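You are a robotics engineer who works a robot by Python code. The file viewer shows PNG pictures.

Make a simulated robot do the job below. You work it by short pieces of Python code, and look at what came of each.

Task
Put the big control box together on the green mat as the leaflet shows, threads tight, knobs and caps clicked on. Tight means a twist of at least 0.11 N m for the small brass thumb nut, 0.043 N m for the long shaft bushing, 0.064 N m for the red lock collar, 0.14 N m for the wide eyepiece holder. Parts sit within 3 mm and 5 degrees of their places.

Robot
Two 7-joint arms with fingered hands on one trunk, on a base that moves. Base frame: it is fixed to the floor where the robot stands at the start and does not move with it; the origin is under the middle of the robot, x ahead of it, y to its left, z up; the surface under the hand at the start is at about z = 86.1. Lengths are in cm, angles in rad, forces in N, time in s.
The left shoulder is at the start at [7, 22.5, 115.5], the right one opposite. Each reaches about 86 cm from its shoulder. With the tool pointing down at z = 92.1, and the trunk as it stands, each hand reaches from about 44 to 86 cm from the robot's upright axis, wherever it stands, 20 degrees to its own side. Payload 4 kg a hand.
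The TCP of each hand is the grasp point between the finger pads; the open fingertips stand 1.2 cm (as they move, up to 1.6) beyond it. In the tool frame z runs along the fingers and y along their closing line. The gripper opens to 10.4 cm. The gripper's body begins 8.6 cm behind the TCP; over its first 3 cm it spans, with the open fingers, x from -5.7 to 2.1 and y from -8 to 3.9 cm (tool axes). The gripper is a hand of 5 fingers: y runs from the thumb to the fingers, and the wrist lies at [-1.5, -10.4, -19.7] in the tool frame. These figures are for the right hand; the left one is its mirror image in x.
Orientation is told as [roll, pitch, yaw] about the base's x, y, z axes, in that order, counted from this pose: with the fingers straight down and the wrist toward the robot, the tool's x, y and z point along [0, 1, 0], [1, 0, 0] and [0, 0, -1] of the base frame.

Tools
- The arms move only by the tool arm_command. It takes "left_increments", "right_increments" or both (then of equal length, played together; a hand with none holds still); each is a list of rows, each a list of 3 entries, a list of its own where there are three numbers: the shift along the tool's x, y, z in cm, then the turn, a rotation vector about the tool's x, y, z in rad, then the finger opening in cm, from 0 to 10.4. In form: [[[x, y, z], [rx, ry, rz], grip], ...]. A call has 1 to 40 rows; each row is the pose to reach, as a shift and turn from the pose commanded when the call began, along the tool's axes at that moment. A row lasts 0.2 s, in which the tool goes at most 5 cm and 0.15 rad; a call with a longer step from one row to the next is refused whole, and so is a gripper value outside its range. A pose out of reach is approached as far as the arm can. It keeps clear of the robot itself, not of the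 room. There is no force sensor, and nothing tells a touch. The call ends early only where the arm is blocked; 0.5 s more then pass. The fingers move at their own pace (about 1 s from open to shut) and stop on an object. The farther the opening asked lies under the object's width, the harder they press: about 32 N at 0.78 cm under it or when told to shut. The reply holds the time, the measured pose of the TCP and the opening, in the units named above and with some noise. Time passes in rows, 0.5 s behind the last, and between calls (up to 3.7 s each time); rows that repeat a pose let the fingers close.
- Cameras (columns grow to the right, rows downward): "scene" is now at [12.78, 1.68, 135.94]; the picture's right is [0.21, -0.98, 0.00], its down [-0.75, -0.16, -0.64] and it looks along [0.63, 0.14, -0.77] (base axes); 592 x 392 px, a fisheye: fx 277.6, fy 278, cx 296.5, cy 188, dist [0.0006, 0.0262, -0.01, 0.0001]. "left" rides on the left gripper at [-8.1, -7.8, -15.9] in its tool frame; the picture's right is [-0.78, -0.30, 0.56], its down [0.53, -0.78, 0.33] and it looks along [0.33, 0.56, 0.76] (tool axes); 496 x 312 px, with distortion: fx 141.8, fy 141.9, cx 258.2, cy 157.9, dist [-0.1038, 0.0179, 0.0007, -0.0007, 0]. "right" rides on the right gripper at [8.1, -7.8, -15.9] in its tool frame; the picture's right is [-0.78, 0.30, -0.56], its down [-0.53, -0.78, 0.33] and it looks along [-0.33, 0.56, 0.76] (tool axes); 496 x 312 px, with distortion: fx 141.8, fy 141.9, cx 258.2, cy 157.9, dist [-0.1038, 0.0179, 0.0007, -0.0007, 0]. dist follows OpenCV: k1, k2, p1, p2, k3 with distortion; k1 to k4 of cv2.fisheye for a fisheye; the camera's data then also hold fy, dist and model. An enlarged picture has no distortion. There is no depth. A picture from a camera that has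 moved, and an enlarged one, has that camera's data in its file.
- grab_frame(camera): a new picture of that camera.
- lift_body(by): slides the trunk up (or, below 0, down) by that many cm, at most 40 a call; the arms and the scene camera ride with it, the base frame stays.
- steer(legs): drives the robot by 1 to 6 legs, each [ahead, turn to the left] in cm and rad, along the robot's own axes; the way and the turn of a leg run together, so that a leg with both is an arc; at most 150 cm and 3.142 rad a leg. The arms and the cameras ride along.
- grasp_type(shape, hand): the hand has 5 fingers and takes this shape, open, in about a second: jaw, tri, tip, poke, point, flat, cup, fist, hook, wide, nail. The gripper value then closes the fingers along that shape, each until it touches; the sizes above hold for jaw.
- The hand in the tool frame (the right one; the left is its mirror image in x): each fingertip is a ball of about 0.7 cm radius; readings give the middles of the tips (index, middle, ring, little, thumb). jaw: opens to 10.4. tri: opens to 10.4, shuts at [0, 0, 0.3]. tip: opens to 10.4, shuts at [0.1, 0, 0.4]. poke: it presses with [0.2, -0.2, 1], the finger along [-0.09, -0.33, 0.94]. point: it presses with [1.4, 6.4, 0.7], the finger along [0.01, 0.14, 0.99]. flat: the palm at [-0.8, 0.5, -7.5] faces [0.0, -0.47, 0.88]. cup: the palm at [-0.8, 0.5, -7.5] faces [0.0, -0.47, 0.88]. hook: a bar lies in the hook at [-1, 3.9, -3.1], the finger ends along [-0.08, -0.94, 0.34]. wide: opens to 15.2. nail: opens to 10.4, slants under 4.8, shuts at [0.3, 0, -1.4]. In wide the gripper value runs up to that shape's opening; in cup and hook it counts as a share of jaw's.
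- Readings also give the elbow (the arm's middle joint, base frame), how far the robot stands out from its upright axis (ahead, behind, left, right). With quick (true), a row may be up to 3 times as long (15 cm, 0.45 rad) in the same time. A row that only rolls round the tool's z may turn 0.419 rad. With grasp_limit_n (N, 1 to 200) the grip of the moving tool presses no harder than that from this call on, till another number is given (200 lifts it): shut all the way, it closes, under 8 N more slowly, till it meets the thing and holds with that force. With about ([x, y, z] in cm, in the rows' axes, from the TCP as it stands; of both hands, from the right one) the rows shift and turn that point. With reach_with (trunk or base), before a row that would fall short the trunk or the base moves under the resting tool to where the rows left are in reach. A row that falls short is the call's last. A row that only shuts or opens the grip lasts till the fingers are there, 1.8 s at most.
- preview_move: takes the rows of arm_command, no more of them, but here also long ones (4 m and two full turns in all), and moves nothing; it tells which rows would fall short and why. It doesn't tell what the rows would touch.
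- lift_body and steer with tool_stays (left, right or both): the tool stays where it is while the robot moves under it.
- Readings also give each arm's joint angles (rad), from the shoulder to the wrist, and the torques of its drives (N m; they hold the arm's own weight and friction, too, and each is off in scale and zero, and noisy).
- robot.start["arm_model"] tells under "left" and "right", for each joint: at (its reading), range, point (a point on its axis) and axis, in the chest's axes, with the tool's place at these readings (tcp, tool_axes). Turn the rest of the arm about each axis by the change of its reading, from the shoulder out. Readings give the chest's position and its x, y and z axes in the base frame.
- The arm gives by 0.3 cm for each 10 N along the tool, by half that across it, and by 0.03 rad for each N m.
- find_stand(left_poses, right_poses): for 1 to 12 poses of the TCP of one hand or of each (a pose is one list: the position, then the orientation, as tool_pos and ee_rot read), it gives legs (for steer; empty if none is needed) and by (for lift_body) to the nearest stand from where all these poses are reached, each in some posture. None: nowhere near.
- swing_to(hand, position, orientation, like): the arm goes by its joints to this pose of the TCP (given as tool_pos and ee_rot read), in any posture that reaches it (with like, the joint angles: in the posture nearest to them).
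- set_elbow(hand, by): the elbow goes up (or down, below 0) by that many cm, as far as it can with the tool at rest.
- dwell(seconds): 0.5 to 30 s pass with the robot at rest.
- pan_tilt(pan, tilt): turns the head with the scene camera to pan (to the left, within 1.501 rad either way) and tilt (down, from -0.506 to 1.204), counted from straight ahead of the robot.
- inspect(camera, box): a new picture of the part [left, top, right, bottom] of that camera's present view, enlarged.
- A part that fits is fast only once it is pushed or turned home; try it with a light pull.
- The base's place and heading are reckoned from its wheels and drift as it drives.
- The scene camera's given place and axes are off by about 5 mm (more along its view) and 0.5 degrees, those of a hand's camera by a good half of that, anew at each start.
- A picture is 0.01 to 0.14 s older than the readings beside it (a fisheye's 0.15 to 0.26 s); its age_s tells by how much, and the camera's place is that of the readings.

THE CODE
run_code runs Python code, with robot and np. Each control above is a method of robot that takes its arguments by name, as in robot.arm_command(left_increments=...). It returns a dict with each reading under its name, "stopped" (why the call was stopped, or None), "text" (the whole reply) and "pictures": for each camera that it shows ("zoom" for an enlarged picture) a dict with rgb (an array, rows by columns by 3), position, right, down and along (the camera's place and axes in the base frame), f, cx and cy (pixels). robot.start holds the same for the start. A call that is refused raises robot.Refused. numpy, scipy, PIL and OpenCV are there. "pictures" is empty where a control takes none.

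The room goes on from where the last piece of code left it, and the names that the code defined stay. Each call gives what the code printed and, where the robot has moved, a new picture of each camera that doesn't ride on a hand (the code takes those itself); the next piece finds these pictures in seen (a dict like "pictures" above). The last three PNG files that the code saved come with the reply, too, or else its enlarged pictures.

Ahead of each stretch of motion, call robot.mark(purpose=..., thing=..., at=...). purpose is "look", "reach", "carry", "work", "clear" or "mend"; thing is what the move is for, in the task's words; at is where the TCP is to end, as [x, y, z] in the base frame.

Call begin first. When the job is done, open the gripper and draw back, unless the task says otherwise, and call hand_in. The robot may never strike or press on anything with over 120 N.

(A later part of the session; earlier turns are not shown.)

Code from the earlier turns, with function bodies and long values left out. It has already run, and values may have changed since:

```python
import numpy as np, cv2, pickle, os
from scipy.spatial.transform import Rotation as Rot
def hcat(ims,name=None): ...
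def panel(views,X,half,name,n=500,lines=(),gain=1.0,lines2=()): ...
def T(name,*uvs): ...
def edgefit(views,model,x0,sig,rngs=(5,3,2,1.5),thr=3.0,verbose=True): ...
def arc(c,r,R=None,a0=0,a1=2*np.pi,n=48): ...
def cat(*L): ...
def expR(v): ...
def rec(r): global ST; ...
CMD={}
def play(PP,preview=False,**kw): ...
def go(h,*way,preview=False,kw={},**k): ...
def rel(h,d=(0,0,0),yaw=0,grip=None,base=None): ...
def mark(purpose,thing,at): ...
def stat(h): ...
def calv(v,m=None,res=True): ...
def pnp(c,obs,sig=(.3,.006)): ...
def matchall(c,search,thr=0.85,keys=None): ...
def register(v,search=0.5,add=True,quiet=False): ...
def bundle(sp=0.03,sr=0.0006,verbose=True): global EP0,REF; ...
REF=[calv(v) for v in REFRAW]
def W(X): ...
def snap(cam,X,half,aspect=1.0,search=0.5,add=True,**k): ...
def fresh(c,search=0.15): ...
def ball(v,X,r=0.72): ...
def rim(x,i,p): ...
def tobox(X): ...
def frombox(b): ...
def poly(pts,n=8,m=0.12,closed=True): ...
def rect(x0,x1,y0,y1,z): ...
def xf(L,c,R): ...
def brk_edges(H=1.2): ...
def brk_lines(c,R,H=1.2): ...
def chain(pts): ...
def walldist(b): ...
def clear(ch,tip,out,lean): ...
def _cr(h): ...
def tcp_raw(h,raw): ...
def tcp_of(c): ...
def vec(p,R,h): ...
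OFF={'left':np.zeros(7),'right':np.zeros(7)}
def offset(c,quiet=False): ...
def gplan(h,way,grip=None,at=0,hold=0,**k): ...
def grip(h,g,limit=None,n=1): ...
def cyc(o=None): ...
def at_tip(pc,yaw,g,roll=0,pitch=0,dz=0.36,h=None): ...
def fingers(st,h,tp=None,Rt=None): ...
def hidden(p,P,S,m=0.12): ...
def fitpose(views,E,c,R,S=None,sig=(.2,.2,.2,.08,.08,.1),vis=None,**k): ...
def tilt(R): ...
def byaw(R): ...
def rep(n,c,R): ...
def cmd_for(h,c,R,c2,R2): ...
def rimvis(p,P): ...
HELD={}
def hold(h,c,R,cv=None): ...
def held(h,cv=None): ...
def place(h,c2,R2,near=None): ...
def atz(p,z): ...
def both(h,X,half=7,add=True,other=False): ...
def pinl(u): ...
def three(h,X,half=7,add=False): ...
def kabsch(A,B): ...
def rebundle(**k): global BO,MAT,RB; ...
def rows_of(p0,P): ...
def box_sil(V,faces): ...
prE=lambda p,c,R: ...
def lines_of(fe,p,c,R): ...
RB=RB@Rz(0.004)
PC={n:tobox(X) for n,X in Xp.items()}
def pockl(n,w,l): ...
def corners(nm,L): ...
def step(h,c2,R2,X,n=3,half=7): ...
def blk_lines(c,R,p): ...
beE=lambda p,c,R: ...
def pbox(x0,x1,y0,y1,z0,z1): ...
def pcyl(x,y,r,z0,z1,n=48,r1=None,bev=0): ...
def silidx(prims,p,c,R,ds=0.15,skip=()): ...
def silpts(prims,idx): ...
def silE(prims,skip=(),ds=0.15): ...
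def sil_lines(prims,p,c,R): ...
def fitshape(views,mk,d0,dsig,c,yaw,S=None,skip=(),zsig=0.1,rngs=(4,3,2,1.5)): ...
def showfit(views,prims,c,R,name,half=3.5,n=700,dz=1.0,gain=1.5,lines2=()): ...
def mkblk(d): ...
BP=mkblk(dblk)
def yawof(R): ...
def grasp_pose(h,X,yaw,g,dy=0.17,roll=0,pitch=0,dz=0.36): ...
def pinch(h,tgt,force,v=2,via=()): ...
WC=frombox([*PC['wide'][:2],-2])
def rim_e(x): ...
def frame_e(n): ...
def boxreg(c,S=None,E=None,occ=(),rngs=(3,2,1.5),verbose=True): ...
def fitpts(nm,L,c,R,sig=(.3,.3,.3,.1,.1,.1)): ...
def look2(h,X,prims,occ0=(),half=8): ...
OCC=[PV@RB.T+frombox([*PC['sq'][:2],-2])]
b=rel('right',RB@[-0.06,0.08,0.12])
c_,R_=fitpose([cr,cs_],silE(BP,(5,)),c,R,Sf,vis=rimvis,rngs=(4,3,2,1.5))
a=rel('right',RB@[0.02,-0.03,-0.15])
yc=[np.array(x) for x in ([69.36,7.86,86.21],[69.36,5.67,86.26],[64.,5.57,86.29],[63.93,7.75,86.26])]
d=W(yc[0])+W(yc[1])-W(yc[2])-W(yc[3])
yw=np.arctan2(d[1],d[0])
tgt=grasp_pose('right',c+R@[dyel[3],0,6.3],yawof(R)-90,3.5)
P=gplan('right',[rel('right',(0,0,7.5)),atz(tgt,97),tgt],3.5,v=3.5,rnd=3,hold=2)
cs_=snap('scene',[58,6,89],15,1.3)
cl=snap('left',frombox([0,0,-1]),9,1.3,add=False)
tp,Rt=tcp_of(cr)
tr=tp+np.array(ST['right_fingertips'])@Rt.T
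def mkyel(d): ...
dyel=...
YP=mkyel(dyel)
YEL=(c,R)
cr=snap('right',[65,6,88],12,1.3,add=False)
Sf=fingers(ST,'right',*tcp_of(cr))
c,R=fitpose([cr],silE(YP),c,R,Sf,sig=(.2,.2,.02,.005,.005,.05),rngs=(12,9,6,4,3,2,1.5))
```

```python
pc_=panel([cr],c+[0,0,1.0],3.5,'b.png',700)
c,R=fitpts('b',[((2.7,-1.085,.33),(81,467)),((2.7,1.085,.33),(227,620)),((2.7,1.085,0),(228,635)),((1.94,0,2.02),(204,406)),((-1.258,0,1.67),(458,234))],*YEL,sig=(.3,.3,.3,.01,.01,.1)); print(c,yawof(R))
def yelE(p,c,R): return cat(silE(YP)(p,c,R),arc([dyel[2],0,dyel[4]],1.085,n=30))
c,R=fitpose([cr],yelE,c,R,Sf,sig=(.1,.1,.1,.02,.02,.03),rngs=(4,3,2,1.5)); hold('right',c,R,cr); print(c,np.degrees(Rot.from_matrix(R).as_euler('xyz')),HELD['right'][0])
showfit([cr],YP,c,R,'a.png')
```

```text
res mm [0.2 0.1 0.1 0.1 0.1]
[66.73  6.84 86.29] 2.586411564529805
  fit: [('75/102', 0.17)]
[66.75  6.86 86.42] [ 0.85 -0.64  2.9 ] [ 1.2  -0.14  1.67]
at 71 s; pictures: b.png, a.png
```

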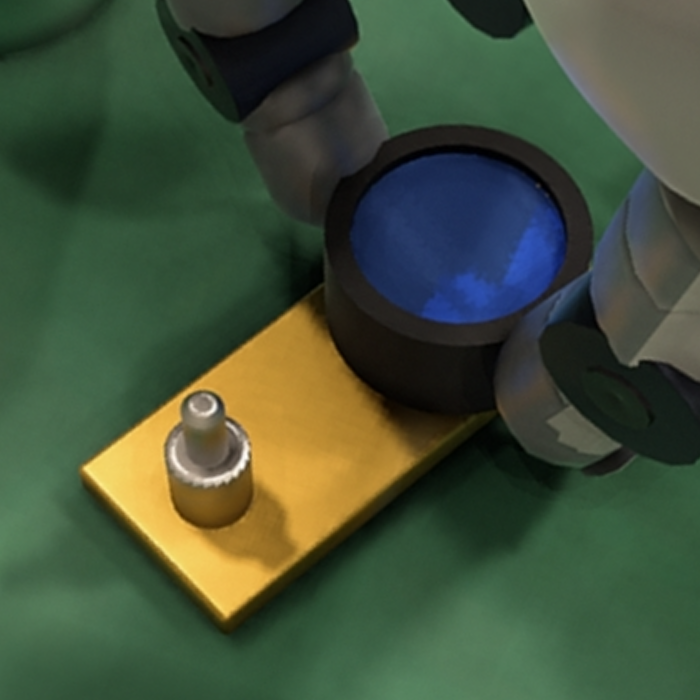

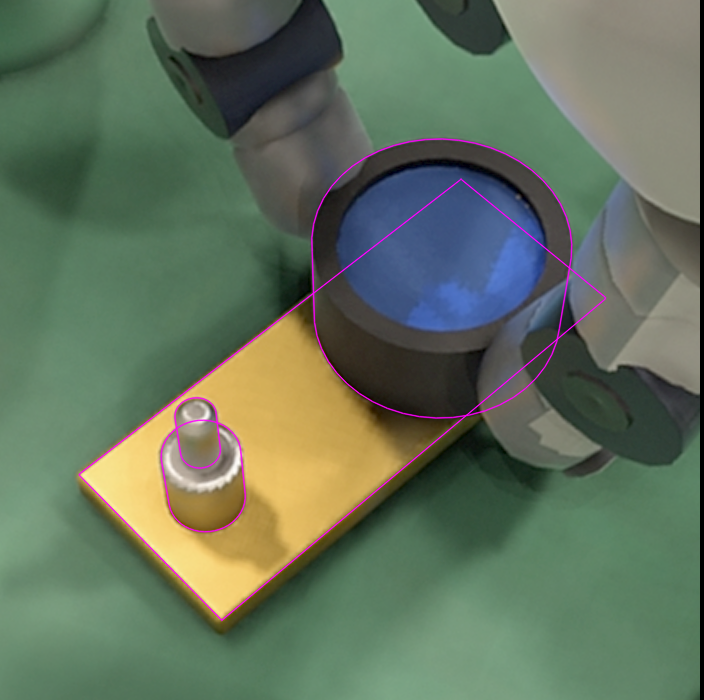

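```python
OFF['right'][:6]=[0.24,-0.03,-0.05,0.002,0.0,0.0]
NC=frombox([*PC['nar'][:2],-2])
tgt=place('right',NC+[0,0,0.85],RB,near=-205); print(tgt)
mark('carry','lens carriage',rel('right',(0,0,-.85),base=tgt))
P=gplan('right',[atz(CMD['right'],96),atz(tgt,96),tgt],v=3.5,rnd=2.5,hold=3); print(len(P),play({'right':P},preview=True)); play({'right':P}); stat('right')
OCC+= [V@RB.T+WC for V in BP[1:]]
cr,cs_,c,R,Sf=look2('right',frombox([0,0,-1]),YP,OCC)
c,R=fitpose([cr,cs_],yelE,c,R,Sf,vis=rimvis,rngs=(6,4,3,2,1.5)); rep('fit',c,R)
showfit([cr,cs_],YP,c,R,'a.png',n=780,dz=0.5,gain=1.5,lines2=pockl('nar',2.745,1.14))
```

```text
[50.32 10.02 90.68 -0.   -0.01 -3.6   0.  ]
24 every row is in reach
right fingertips at the last pose, as now bent (base frame): [[48.9, 10.7, 90.3], [51.1, 10.6, 96.0], [52.1, 11.9, 96.8], [52.7, 12.8, 97.3], [52.1, 9.1, 90.4]]
right t 75.8 pos [50.35, 9.93, 90.65] rot [0.002, -0.009, 2.684] gap 1.94 | cmd [50.32 10.02 90.68] [  -0.    -0.5 -206.4] 0.0
   q [1.77, 0.326, -2.053, 1.365, -0.586, 1.234, 1.417] tips [[-0.06, 1.57, 0.42], [-0.81, -0.19, -5.85], [-2.5, -0.47, -6.56], [-3.64, -0.45, -7.13], [0.01, -1.88, 0.31]] chest [3.13, 0.39, 115.34]
right 6 features 6 near; dx [-0.12  0.09 -0.04] mrad [-5.9 -4.9  0.3] median px 0.29
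scene 8 features 8 near; dx [ 0.01 -0.06 -0.17] mrad [ 0.1 -1.8 -1.4] median px 0.26
  boxreg right 274 of 373 dx [ 0.07 -0.03 -0.05] [2.06 3.69 0.24] shift at box px [-0.22 -0.33]
  boxreg scene 334 of 362 dx [-0.02  0.05  0.1 ] [-1.32  0.69  0.53] shift at box px [ 0.19 -0.06]
right seen-cmd [ 0.22 -0.03 -0.02] [0.27 0.04 0.15]  raw-cmd [ 0.25 -0.03  0.12] [ 0.1  -0.11  0.12]
pred box pos [-1.88  1.98 -1.12] yaw 0.15 lean (u,v) deg [-0.15 -0.04]
  fit: [('60/104', 0.21), ('59/89', 0.31)]
fit box pos [-1.94  1.93 -1.18] yaw -0.45 lean (u,v) deg [ 1.35 -1.34]
at 76 s; pictures: scene, a.png
```

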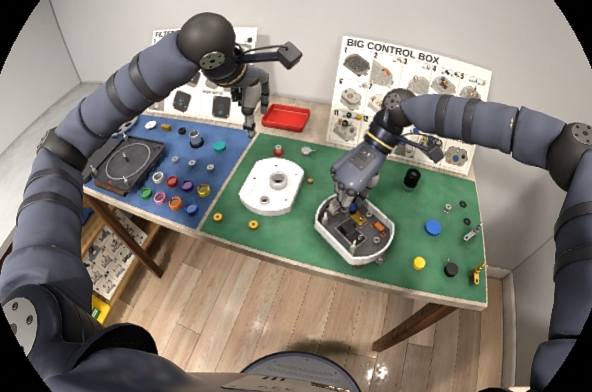

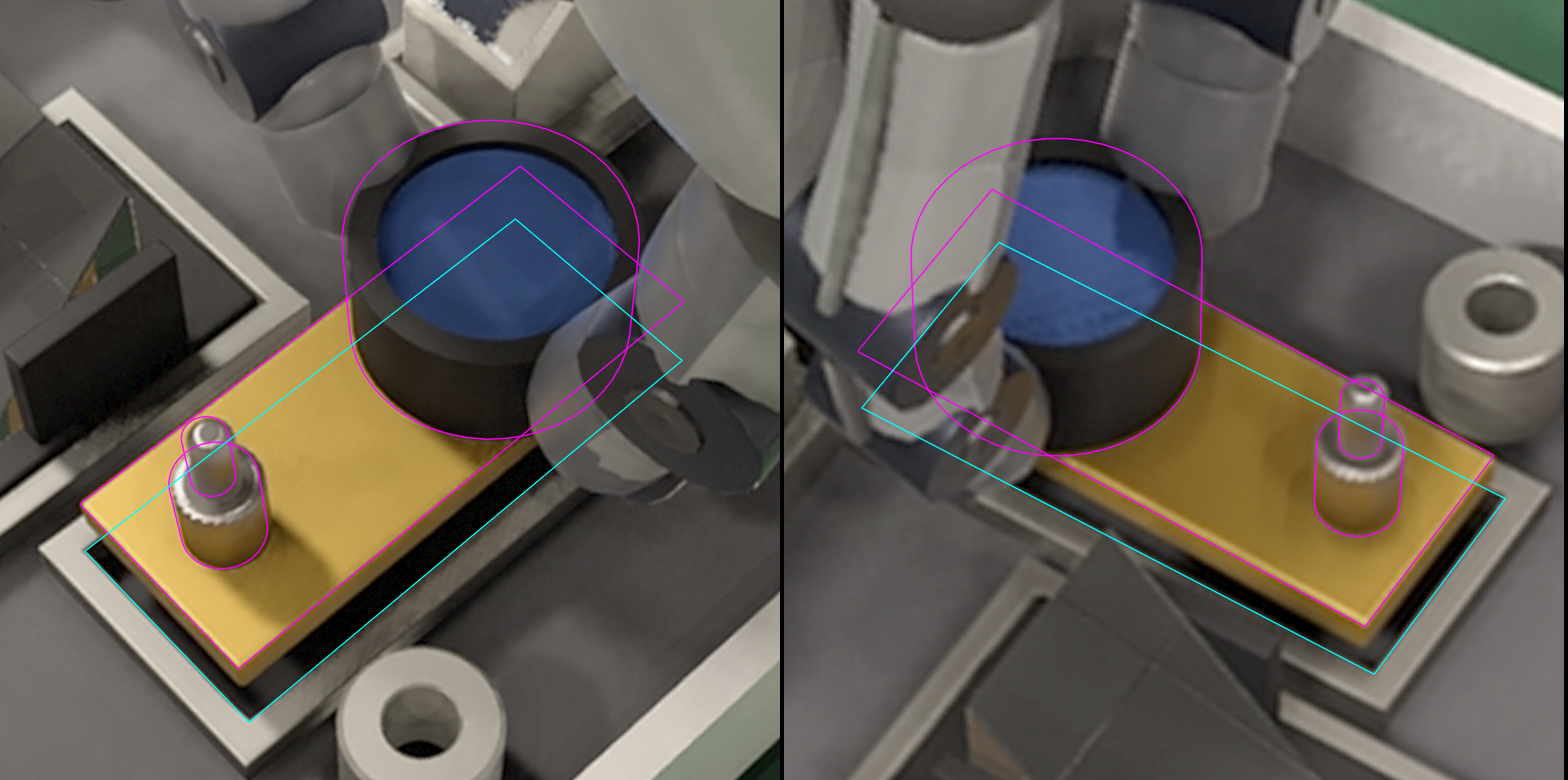

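```python
panel([cr,cs_],c+[0,0,.5],3.3,'b.png',780,gain=1.3);
```

```text
at 76 s; pictures: b.png
```

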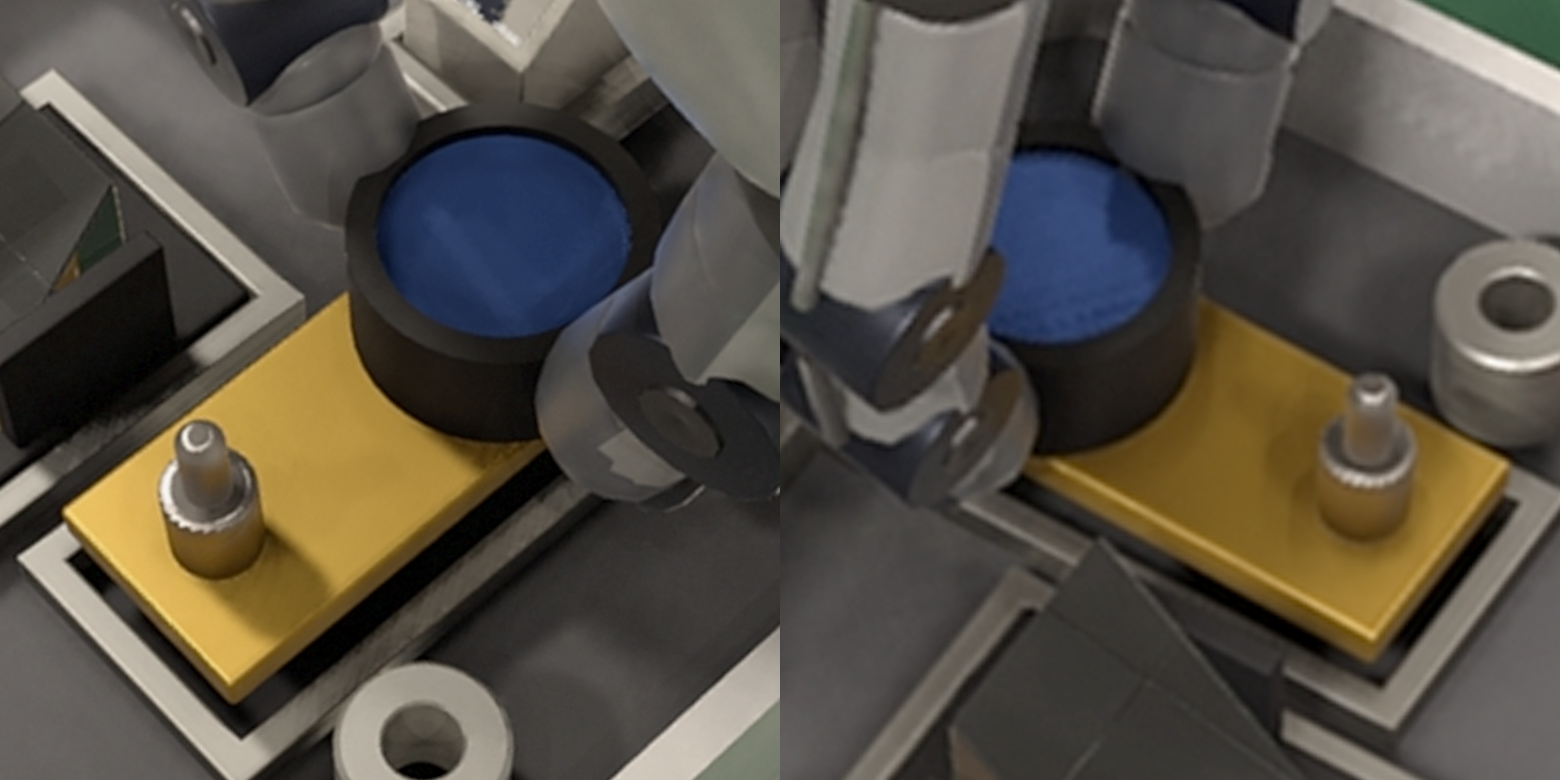

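```python
c2,R2=fitpts('b',[((2.7,-1.1,.33),(60,511)),((2.7,1.1,.33),(230,686)),((2.7,1.1,0),(233,706)),((1.94,0,2.02),(199,436)),((-1.258,0,1.67),(503,229)),
((2.7,-1.1,.33),(1377,640)),((2.7,-1.1,0),(1373,666)),((2.7,1.1,.33),(1513,461)),((2.7,1.1,0),(1508,490)),((1.94,0,2.02),(1374,385))],c,R); rep('corners',c2,R2)
print(tobox(T('b',(65,562),(1384,690))[0]),tobox(T('b',(242,739),(1523,503))[0]),PC['nar'])
```

```text
res mm [0.3 0.3 0.1 0.3 0.5 0.3 0.3 0.3 0.5 0.2]
corners box pos [-1.92  1.9  -1.24] yaw -0.15 lean (u,v) deg [0.4  0.79]
[ 0.86  0.87 -1.67] [ 0.84  3.14 -1.65] [-1.9   1.99 -1.68]
at 76 s; pictures: none, as the robot has not moved
```

```python
hold('right',frombox([-1.925,1.91,-1.22]),RB@expR(np.radians([0,0.7,-0.25])),cr)
NC=frombox([-1.9,2.0,-2])
t=place('right',NC+[0,0,0.47],RB); play({'right':np.array([t]*4)})
def look1(h,X,prims,occ0=(),half=8):
    a=snap(h,X,half,1.2,add=False)
    c,R=held(h,a); S=fingers(ST,h,*tcp_of(a)); a=boxreg(a,S,occ=[V@R.T+c for V in prims]+list(occ0)); offset(a); c,R=held(h,a); rep('pred',c,R)
    return a,c,R,S
cr,c,R,Sf=look1('right',frombox([0,0,-1]),YP,OCC)
panel([cr],c+[0,0,.5],3.3,'b.png',780,gain=1.3,lines=sil_lines(YP,cr,c,R));
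```

```text
right 6 features 6 near; dx [-0.02  0.21  0.15] mrad [-3.3 -3.7 -0.9] median px 0.25
  boxreg right 270 of 370 dx [ 0.07 -0.03 -0.06] [2.11 3.83 0.09] shift at box px [-0.2 -0.5]
right seen-cmd [ 0.2  -0.04 -0.01] [ 0.24  0.07 -0.13]  raw-cmd [ 0.14 -0.2  -0.09] [ 0.17  0.05 -0.08]
pred box pos [-1.89  1.97 -1.52] yaw -0.28 lean (u,v) deg [ 0.03 -0.03]
at 77 s; pictures: scene, b.png
```

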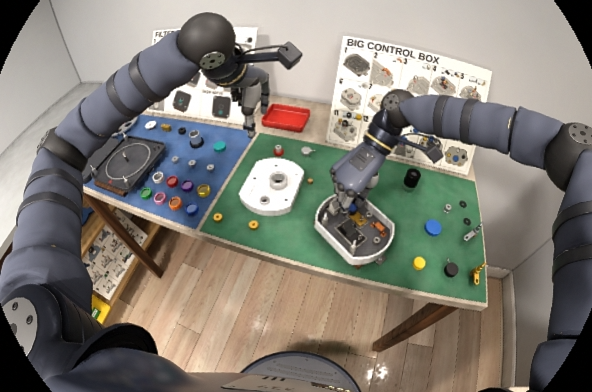

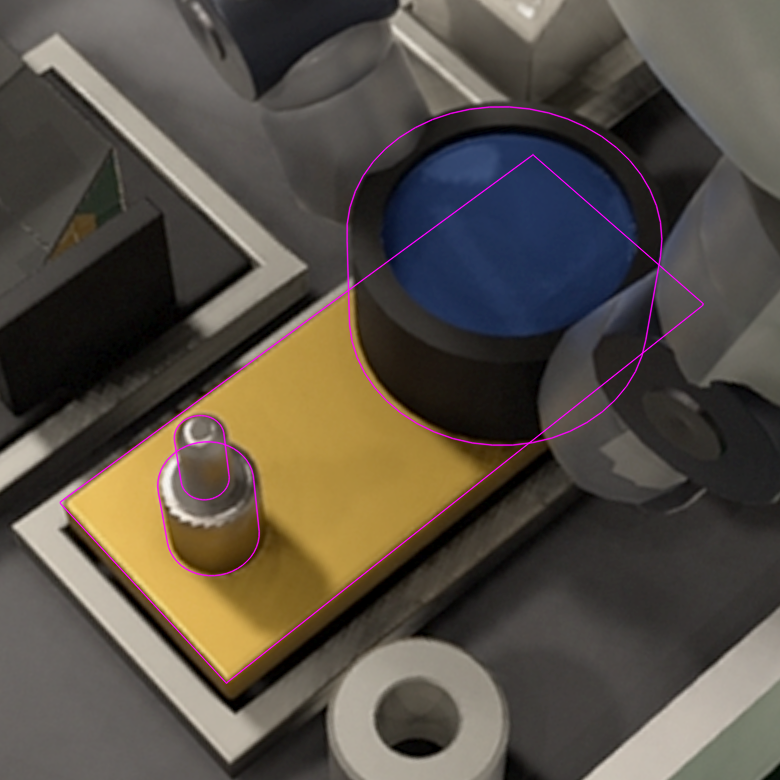

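```python
t=rel('right',RB@[0,0.01,-0.33],yaw=0.15); play({'right':np.array([(t+CMD['right'])/2,t,t,t])})
cr,c,R,Sf=look1('right',frombox([0,0,-1]),YP,OCC)
panel([cr],c+[0,0,.5],3.3,'b.png',780,gain=1.3,lines=sil_lines(YP,cr,c,R));
```

```text
right 6 features 6 near; dx [-0.18  0.14 -0.06] mrad [-4.  -3.8  0.4] median px 0.28
  boxreg right 255 of 362 dx [ 0.07 -0.03 -0.05] [1.96 4.16 0.13] shift at box px [-0.24 -0.37]
right seen-cmd [ 0.21 -0.06 -0.07] [ 0.26  0.1  -0.24]  raw-cmd [ 0.33 -0.13  0.06] [ 0.15  0.07 -0.27]
pred box pos [-1.87  2.01 -1.91] yaw -0.23 lean (u,v) deg [ 0.   -0.06]
at 78 s; pictures: scene, b.png
```

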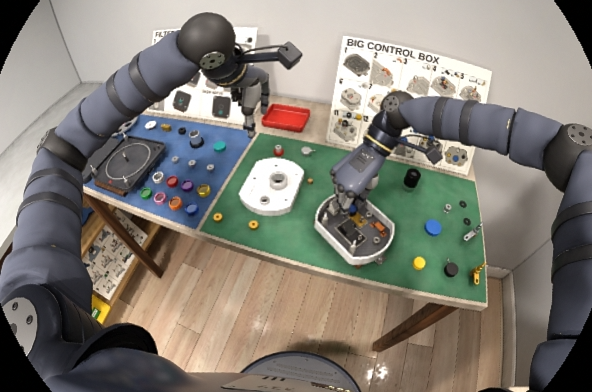

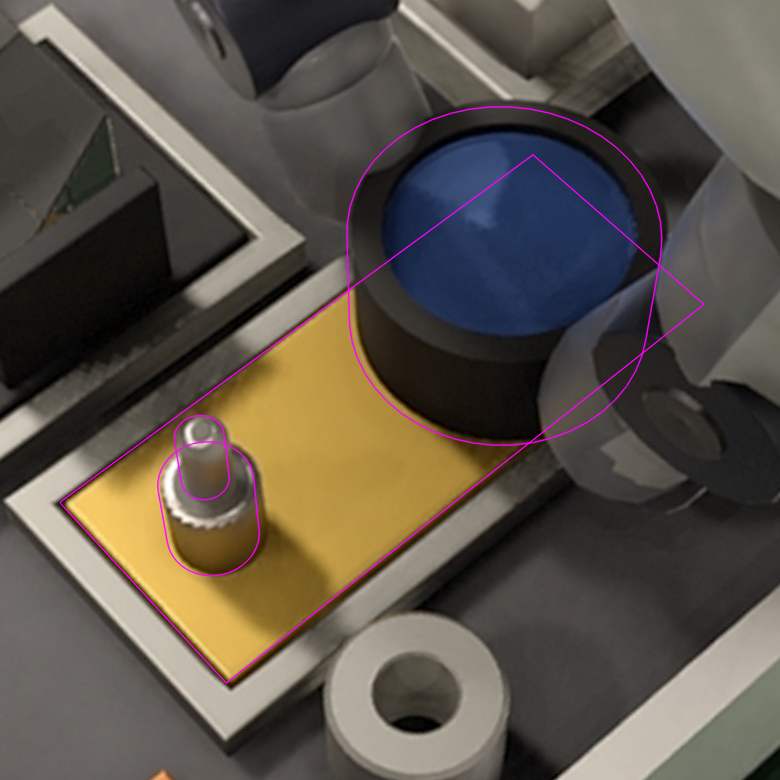

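```python
a=rel('right',(0,0,-0.1)); P=np.array([a,a]); P[1,6]=3.2
play({'right':P})
lg=W([58.88,-19.56,85.87]); ly=W([48.47,-20.8,85.87]); print(lg,ly)
OFF['right'][:6]=[0.2,-0.25,0,0,-0.002,-0.002]
tgt=grasp_pose('right',np.r_[lg[:2],93.5],-45,2.4)
mark('clear','lens carriage',rel('right',(0,0,6.5)))
P=gplan('right',[rel('right',(0,0,7)),atz(tgt,97),tgt],2.4,at=6,v=3.5,rnd=3,w=0.145,hold=2); print(len(P),play({'right':P},preview=True))
mark('reach','grey lever',rel('right',(0,0,-4.2),base=tgt))
play({'right':P}); stat('right')
cr=snap('right',[58,-15,88],14,1.3); offset(cr); cs_=snap('scene',[55,-6,89],15,1.5); cl=snap('left',frombox([0,0,-1]),9,1.3,add=False)
showfit([cs_,cl],YP,NC,RB,'b.png',n=600)
panel([cr,cs_],lg+[-1,1,3],4,'a.png',780,gain=1.3);
```

```text
[ 59.18 -19.38  86.1 ] [ 48.83 -20.71  86.1 ]
26 every row is in reach
right fingertips at the last pose, as now bent (base frame): [[60.7, -20.9, 93.4], [58.2, -19.6, 98.7], [56.9, -20.7, 99.6], [55.9, -21.4, 100.2], [57.4, -17.6, 93.6]]
right t 84.7 pos [59.06, -19.39, 93.94] rot [-0.004, 0.006, -0.781] gap 2.38 | cmd [ 59.06 -19.28  93.86] [  0.    0.1 -44.9] 2.4
   q [2.037, 0.991, -2.199, 2.087, -2.021, 1.58, -1.009] tips [[0.02, 1.9, 0.38], [-0.92, -0.46, -4.76], [-2.47, -0.74, -5.57], [-3.72, -0.72, -6.18], [-0.01, -1.98, 0.39]] chest [2.97, 0.37, 115.61]
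right 3 features 3 near; dx [-0.05 -0.15 -0.09] mrad [-4.7 -2.3  0.4] median px 0.34
right seen-cmd [ 0.16 -0.24  0.05] [-0.22 -0.13  0.13]  raw-cmd [ 0.17 -0.01  0.09] [-0.12  0.15  0.11]
scene 25 features 10 near; dx [ 0.04 -0.11  0.02] mrad [ 0.8  0.2 -0.2] median px 0.15
left 8 features 8 near; dx [ 0.01  0.14 -0.  ] mrad [ 1.  -1.  -1.1] median px 0.18
at 85 s; pictures: scene, b.png, a.png
```

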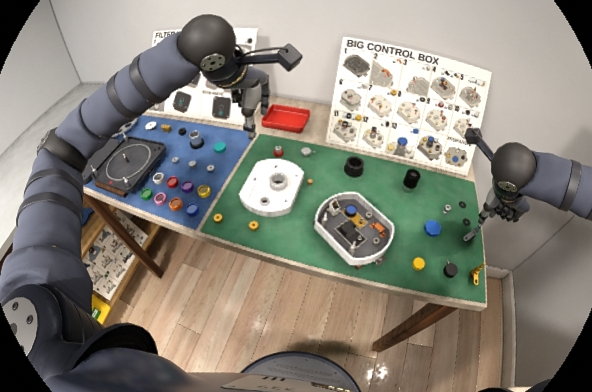

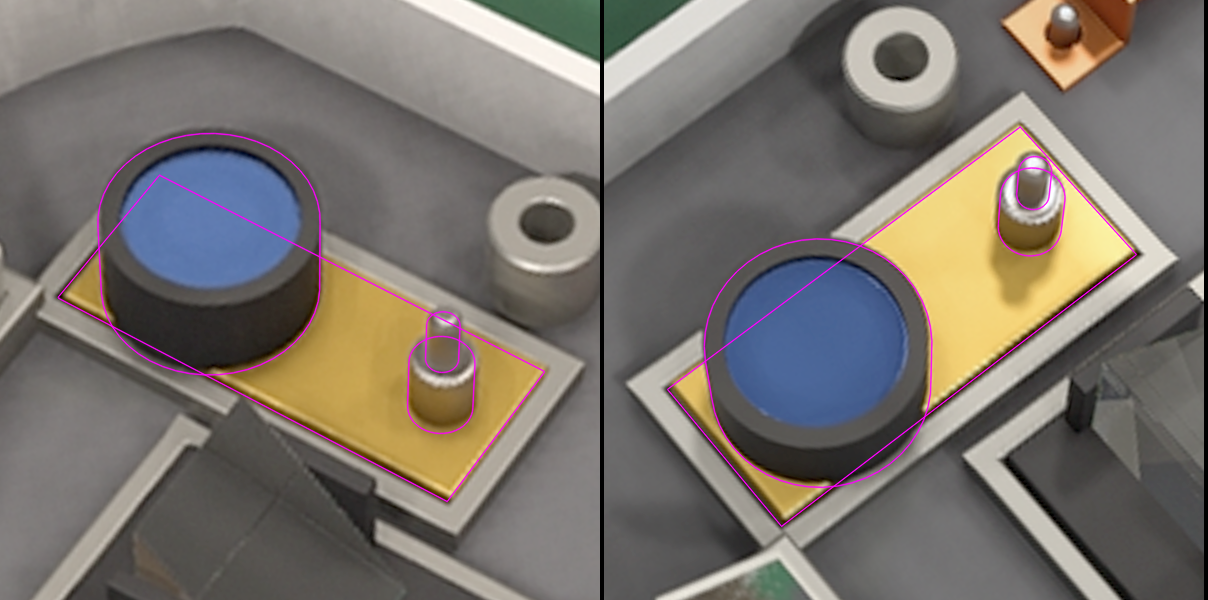

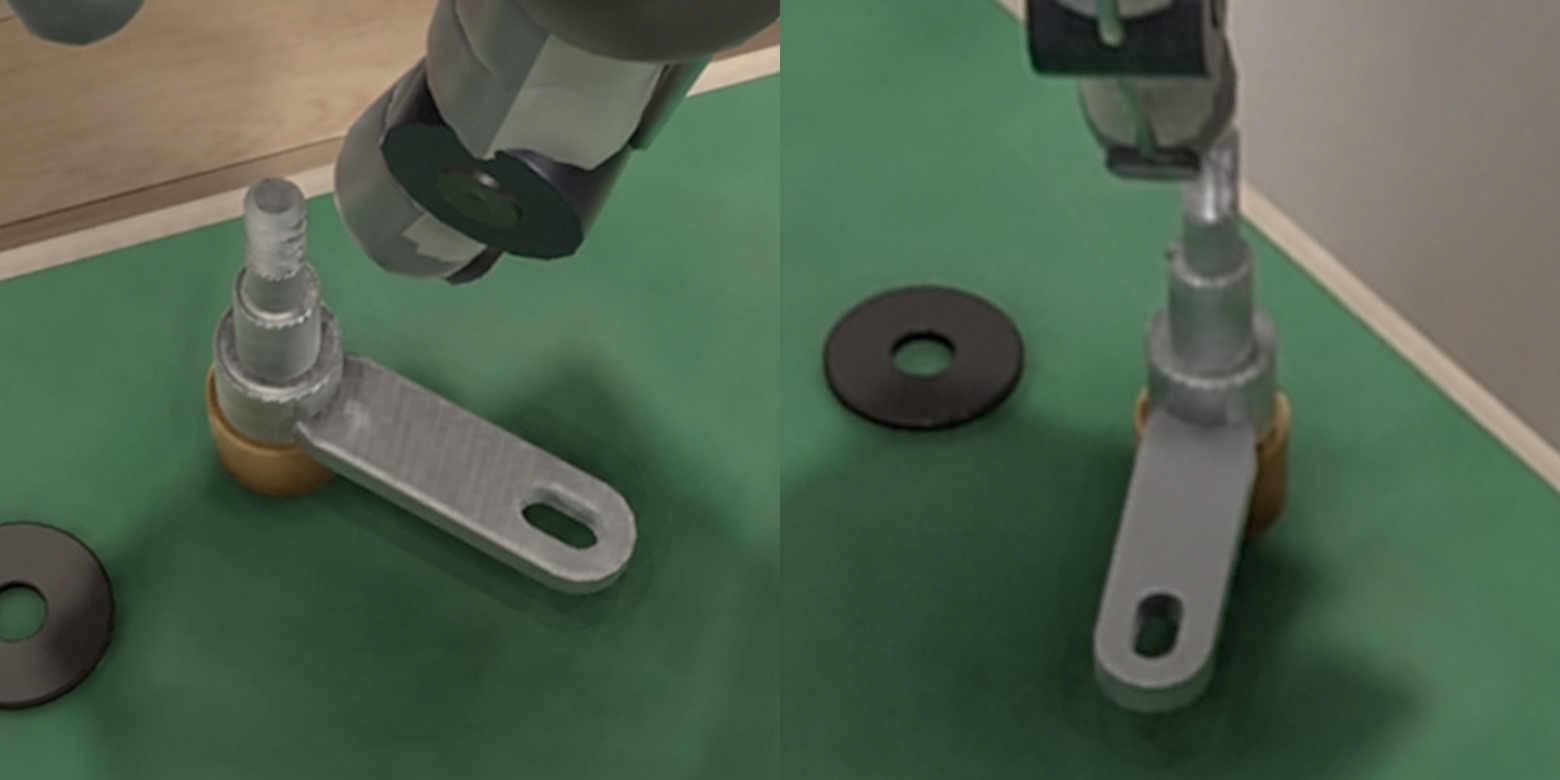

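```python
def stadium(x0,x1,r,z,n=16):
    t=np.linspace(-np.pi/2,np.pi/2,n); return np.vstack([np.c_[x1+r*np.cos(t),r*np.sin(t),z+0*t],np.c_[x0-r*np.cos(t),-r*np.sin(t),z+0*t]])
def mklev(d,stand=False,pivot=False):
    h1,h2,h3,za,L,r1,r2,r3=d
    o=[pcyl(0,0,r1,0,h1,bev=.04),pcyl(0,0,r2,h1-.05,h2,bev=.03),pcyl(0,0,r3,h2-.05,h3,bev=.09),np.vstack([stadium(0.9,L,.6,za-.3),stadium(0.9,L,.6,za)])]
    if stand: o.append(pcyl(0,0,.8,-1.2,0))
    if pivot: o.append(pcyl(0,0,PIV[0],-PIV[1],0.05,bev=.08))
    return o
Sf=fingers(ST,'right',*tcp_of(cr))
c,R,dlg=fitshape([cr,cs_]+REF,lambda d:mklev(d,True),[1.15,2.35,4.2,.45,3.75,.65,.45,.29],[.1,.1,.1,.05,.1,.03,.03,.03],lg+[0,0,1.25],np.radians(142.3),Sf,zsig=.03,rngs=(3,2,1.5)); print(c,yawof(R),dlg.round(3).tolist()); LG=(c,R)
showfit([cr,cs_],mklev(dlg,True),c,R,'a.png',n=780,half=4,dz=1.5,lines2=[stadium(3.3,3.75,.25,dlg[3])@R.T+c])
def pintop(views,X):
    prims=[pcyl(0,0,.38,-1.65,-.83),pcyl(0,0,.19,-.85,0,bev=.08)]
    return fitpose(views,silE(prims,ds=.08),X,np.eye(3),sig=(.1,.1,.1,1e-3,1e-3,1e-3),rngs=(3,2,1.5))[0]
cs2=boxreg(cs_,occ=OCC); cl2=boxreg(cl,occ=OCC)
panel([cs2,cl2],frombox([2.81,-1.41,-.3]),1,'b.png',400,gain=1.3); panel([cs2,cl2],frombox([0.04,2,-.3]),1,'c.png',400,gain=1.3);
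```

```text
fit: [('50/90', 0.36), ('57/76', 0.25), ('47/87', 0.54), ('55/88', 0.29), ('59/66', 0.15)]
[ 59.2  -19.42  87.41] 142.01891058763937 [1.151, 2.321, 4.017, 0.337, 3.625, 0.643, 0.414, 0.269]
  boxreg scene 322 of 457 dx [0.01 0.03 0.01] [-0.46  0.11 -0.08] shift at box px [ 0.14 -0.01]
  boxreg left 402 of 495 dx [ 0.01 -0.01  0.03] [ 0.42  0.38 -0.01] shift at box px [-0.05  0.02]
at 85 s; pictures: a.png, b.png, c.png
```

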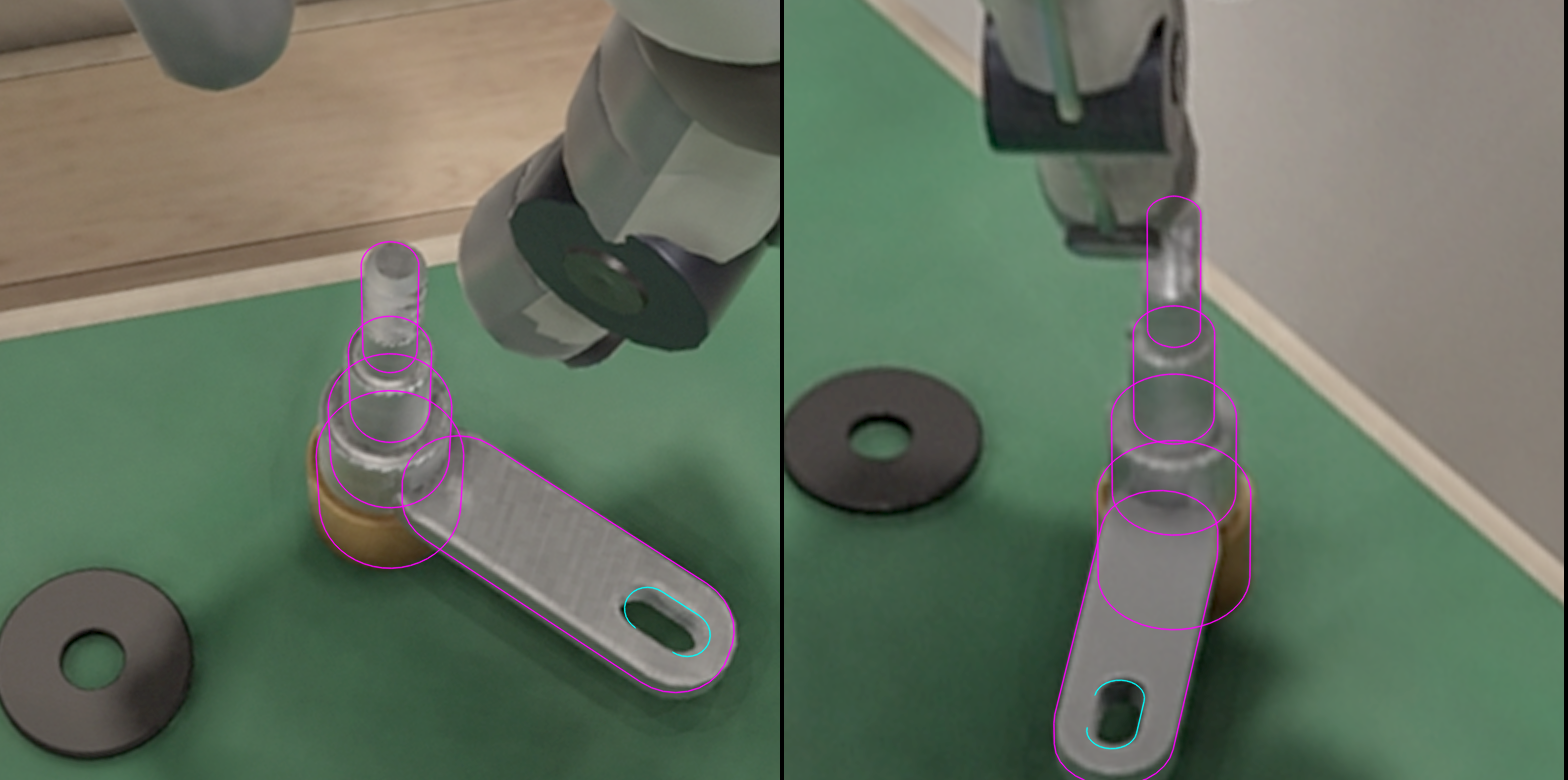

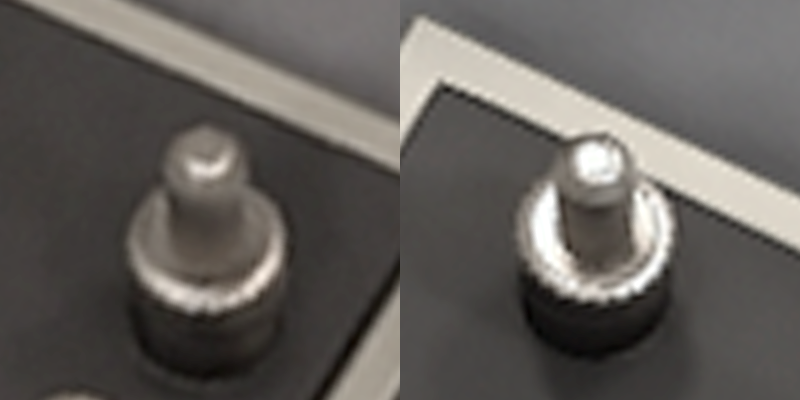

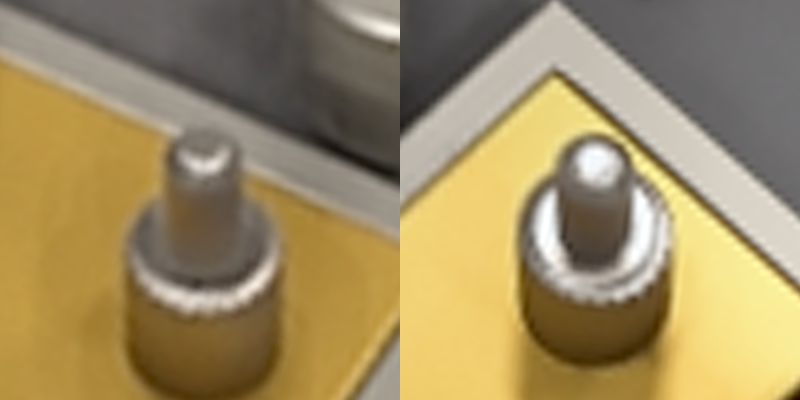

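```python
PINB=T('b',(206,158),(596,162))[0]; PINY=T('c',(203,155),(595,163))[0]; print(tobox(PINB),tobox(PINY),tobox(T('b',(208,243),(597,235))[0]),tobox(T('c',(205,246),(595,232))[0]))
PINB,PINY=tobox(PINB),tobox(PINY)
dlg=np.array([1.15,2.33,4.1,.38,3.66,.66,.44,.29])
def fitshape6(views,mk,d0,dsig,c,R,S=None,skip=(),sig=(.2,.2,.1,.03,.03,.03),extra=None,rngs=(4,3,2,1.5)):
    I=[]
    for p in views:
        idx=silidx(mk(d0),p,c,R,skip=skip); ok=np.ones(len(idx[0]),bool)
        if S is not None: ok=~hidden(p,silpts(mk(d0),idx)[0]@R.T+c,S)
        I.append([a[ok] for a in idx])
    x=edgefit(views,lambda x,i,p:xf(silpts(mk(x[6:]),I[i]),c+x[:3],expR(x[3:6])@R),np.r_[np.zeros(6),d0],np.r_[sig,dsig],rngs=rngs)
    return c+x[:3],expR(x[3:6])@R,x[6:]
c,R,dlg=fitshape6([cr,cs_,REF[0],REF[1],REF[2]],lambda d:mklev(d,True),dlg,[.05,.05,.05,.02,.05,.01,.01,.01],LG[0]-[0,0,.05],LG[1],Sf,skip=(4,),sig=(.2,.2,.03,.03,.03,.03)); print(c,np.degrees(Rot.from_matrix(R).as_euler('xyz')),dlg.round(3).tolist())
c1_,R1_=fitpose([cr],silE(mklev(dlg,True),(4,)),c,R,Sf,sig=(.1,.1,.01,.005,.005,.02),rngs=(4,3,2,1.5)); print(c1_,yawof(R1_))
showfit([cr,cs_],mklev(dlg),c,R,'a.png',n=600,half=3.6,dz=1.5); LG=(c1_,R1_)
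pinch('right',grasp_pose('right',c1_+R1_@[0,0,1.85],-45,2.4),14)
cr=snap('right',[59,-15,88],12,1.3,add=False); offset(cr); Sf=fingers(ST,'right',*tcp_of(cr)); cs_=snap('scene',[58,-15,89],10,1.3,add=False)
panel([cr,cs_],c+[-1,1,1.5],4,'b.png',780,gain=1.3);
```

```text
[ 2.83 -1.38  0.06] [0.05 2.04 0.05] [ 2.83 -1.38 -0.76] [ 0.04  2.04 -0.75]
  fit: [('45/73', 0.23), ('46/56', 0.21), ('42/67', 0.27), ('44/70', 0.18), ('54/56', 0.08)]
[ 59.25 -19.44  87.39] [  0.05   1.89 142.31] [1.162, 2.344, 4.075, 0.44, 3.642, 0.657, 0.427, 0.292]
  fit: [('44/77', 0.27)]
[ 59.24 -19.43  87.39] 142.23053865806955
right t 87.7 pos [59.37, -19.11, 89.57] rot [0.011, 0.002, -0.784] gap 0.31 | cmd [ 59.12 -19.31  89.55] [  0.2   0.1 -45.1] 0.0
   q [1.888, 0.986, -2.166, 2.066, -2.128, 1.548, -0.944] tips [[0.2, -0.05, 0.12], [-0.89, -0.32, -5.29], [-2.55, -0.65, -6.08], [-3.63, -0.87, -6.65], [-0.21, -0.78, 0.15]] chest [3.05, 0.55, 115.49]
too few 2
right seen-cmd [ 0.57  0.2  -0.  ] [ 0.54 -0.11  0.07]  raw-cmd [ 0.57  0.2  -0.  ] [ 0.54 -0.11  0.07]
scene 4 features 3 near; dx [0.06 0.   0.03] mrad [-0.6  0.7 -0.2] median px 0.07
at 88 s; pictures: scene, a.png, b.png
```

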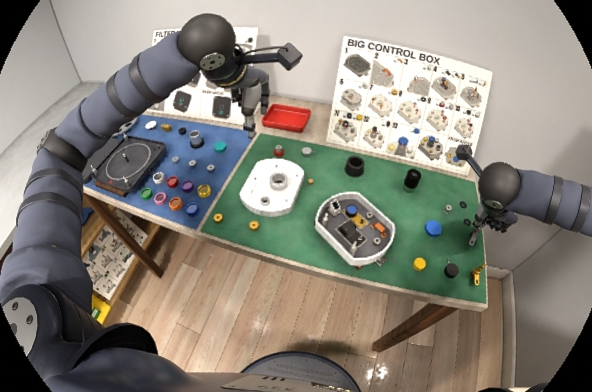

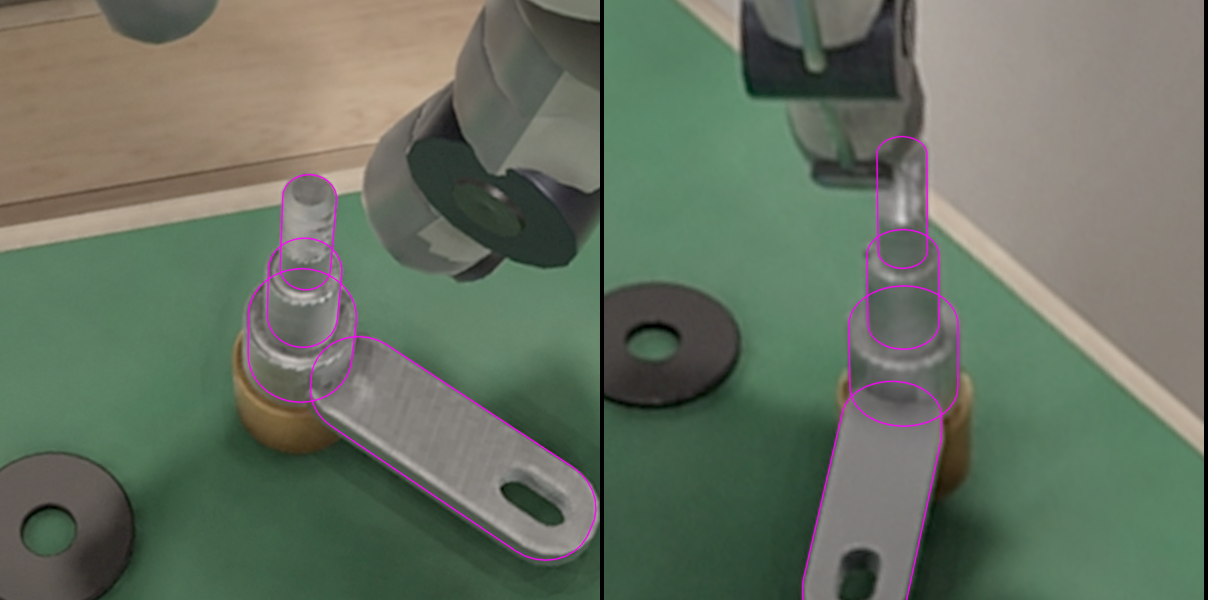

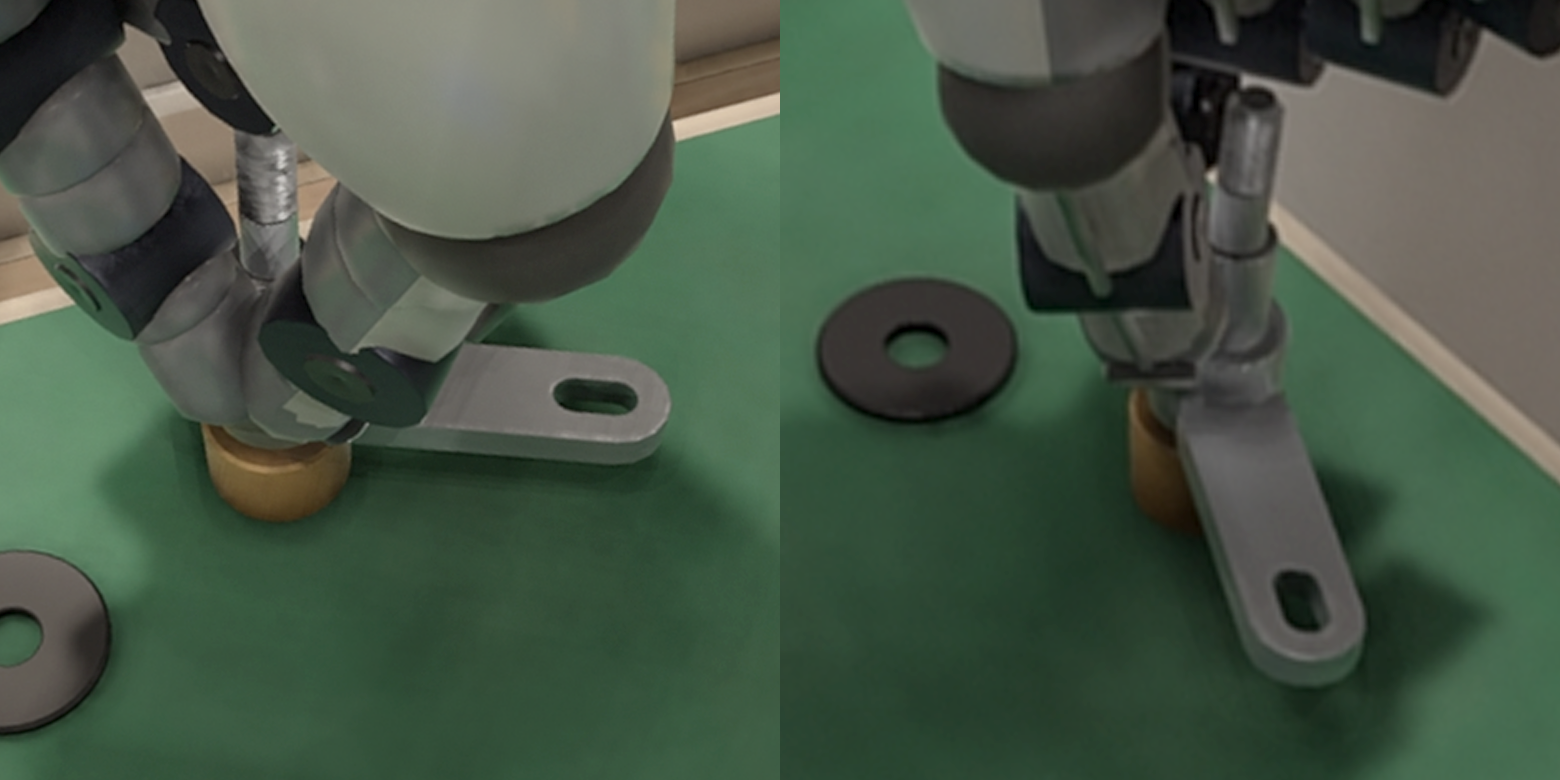

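```python
mark('mend','grey lever',rel('right',(0,0,4.5)))
grip('right',2.4)
P=gplan('right',[rel('right',(0,0,4.5))],v=2.5); play({'right':P})
rec(robot.grasp_type(shape='tri',hand='right')); CMD['right'][6]=10.4
grip('right',2.8,n=1); stat('right')
cr=snap('right',[58,-15,88],14,1.3,add=False); offset(cr); cs_=snap('scene',[58,-13,90],12,1.3,add=False)
tp,Rt=tcp_of(cr); tr=tp+np.array(ST['right_fingertips'])@Rt.T
hcat([panel([v],LG[0]+[0,0,4],6,None,780,lines=[ball(v,t) for t in tr[[0,1,4]]],gain=1.4) for v in(cr,cs_)],'a.png')
panel([cr,cs_],LG[0]+[-1,1,1.5],4,'b.png',780,gain=1.3);
```

```text
right t 92.9 pos [59.09, -19.37, 93.99] rot [0.005, 0.001, -0.791] gap 2.69 | cmd [ 59.12 -19.31  94.05] [  0.2   0.1 -45.1] 2.8
   q [1.974, 1.016, -2.115, 2.091, -2.046, 1.625, -1.016] tips [[0.91, 2.08, 0.38], [-0.87, 2.09, 0.49], [-2.53, -0.7, -5.55], [-3.66, -0.82, -6.22], [0.04, -2.04, 0.33]] chest [3.15, 0.33, 115.3]
right 3 features 3 near; dx [ 0.    0.02 -0.08] mrad [-3.5 -2.   0.4] median px 0.41
right seen-cmd [ 0.13 -0.19 -0.1 ] [ 0.04 -0.24 -0.12]  raw-cmd [ 0.09 -0.15 -0.06] [ 0.1  -0.02 -0.14]
scene 11 features 3 near; dx [ 0.   -0.08  0.01] mrad [ 0.2 -0.1 -0.3] median px 0.08
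at 93 s; pictures: scene, a.png, b.png
```

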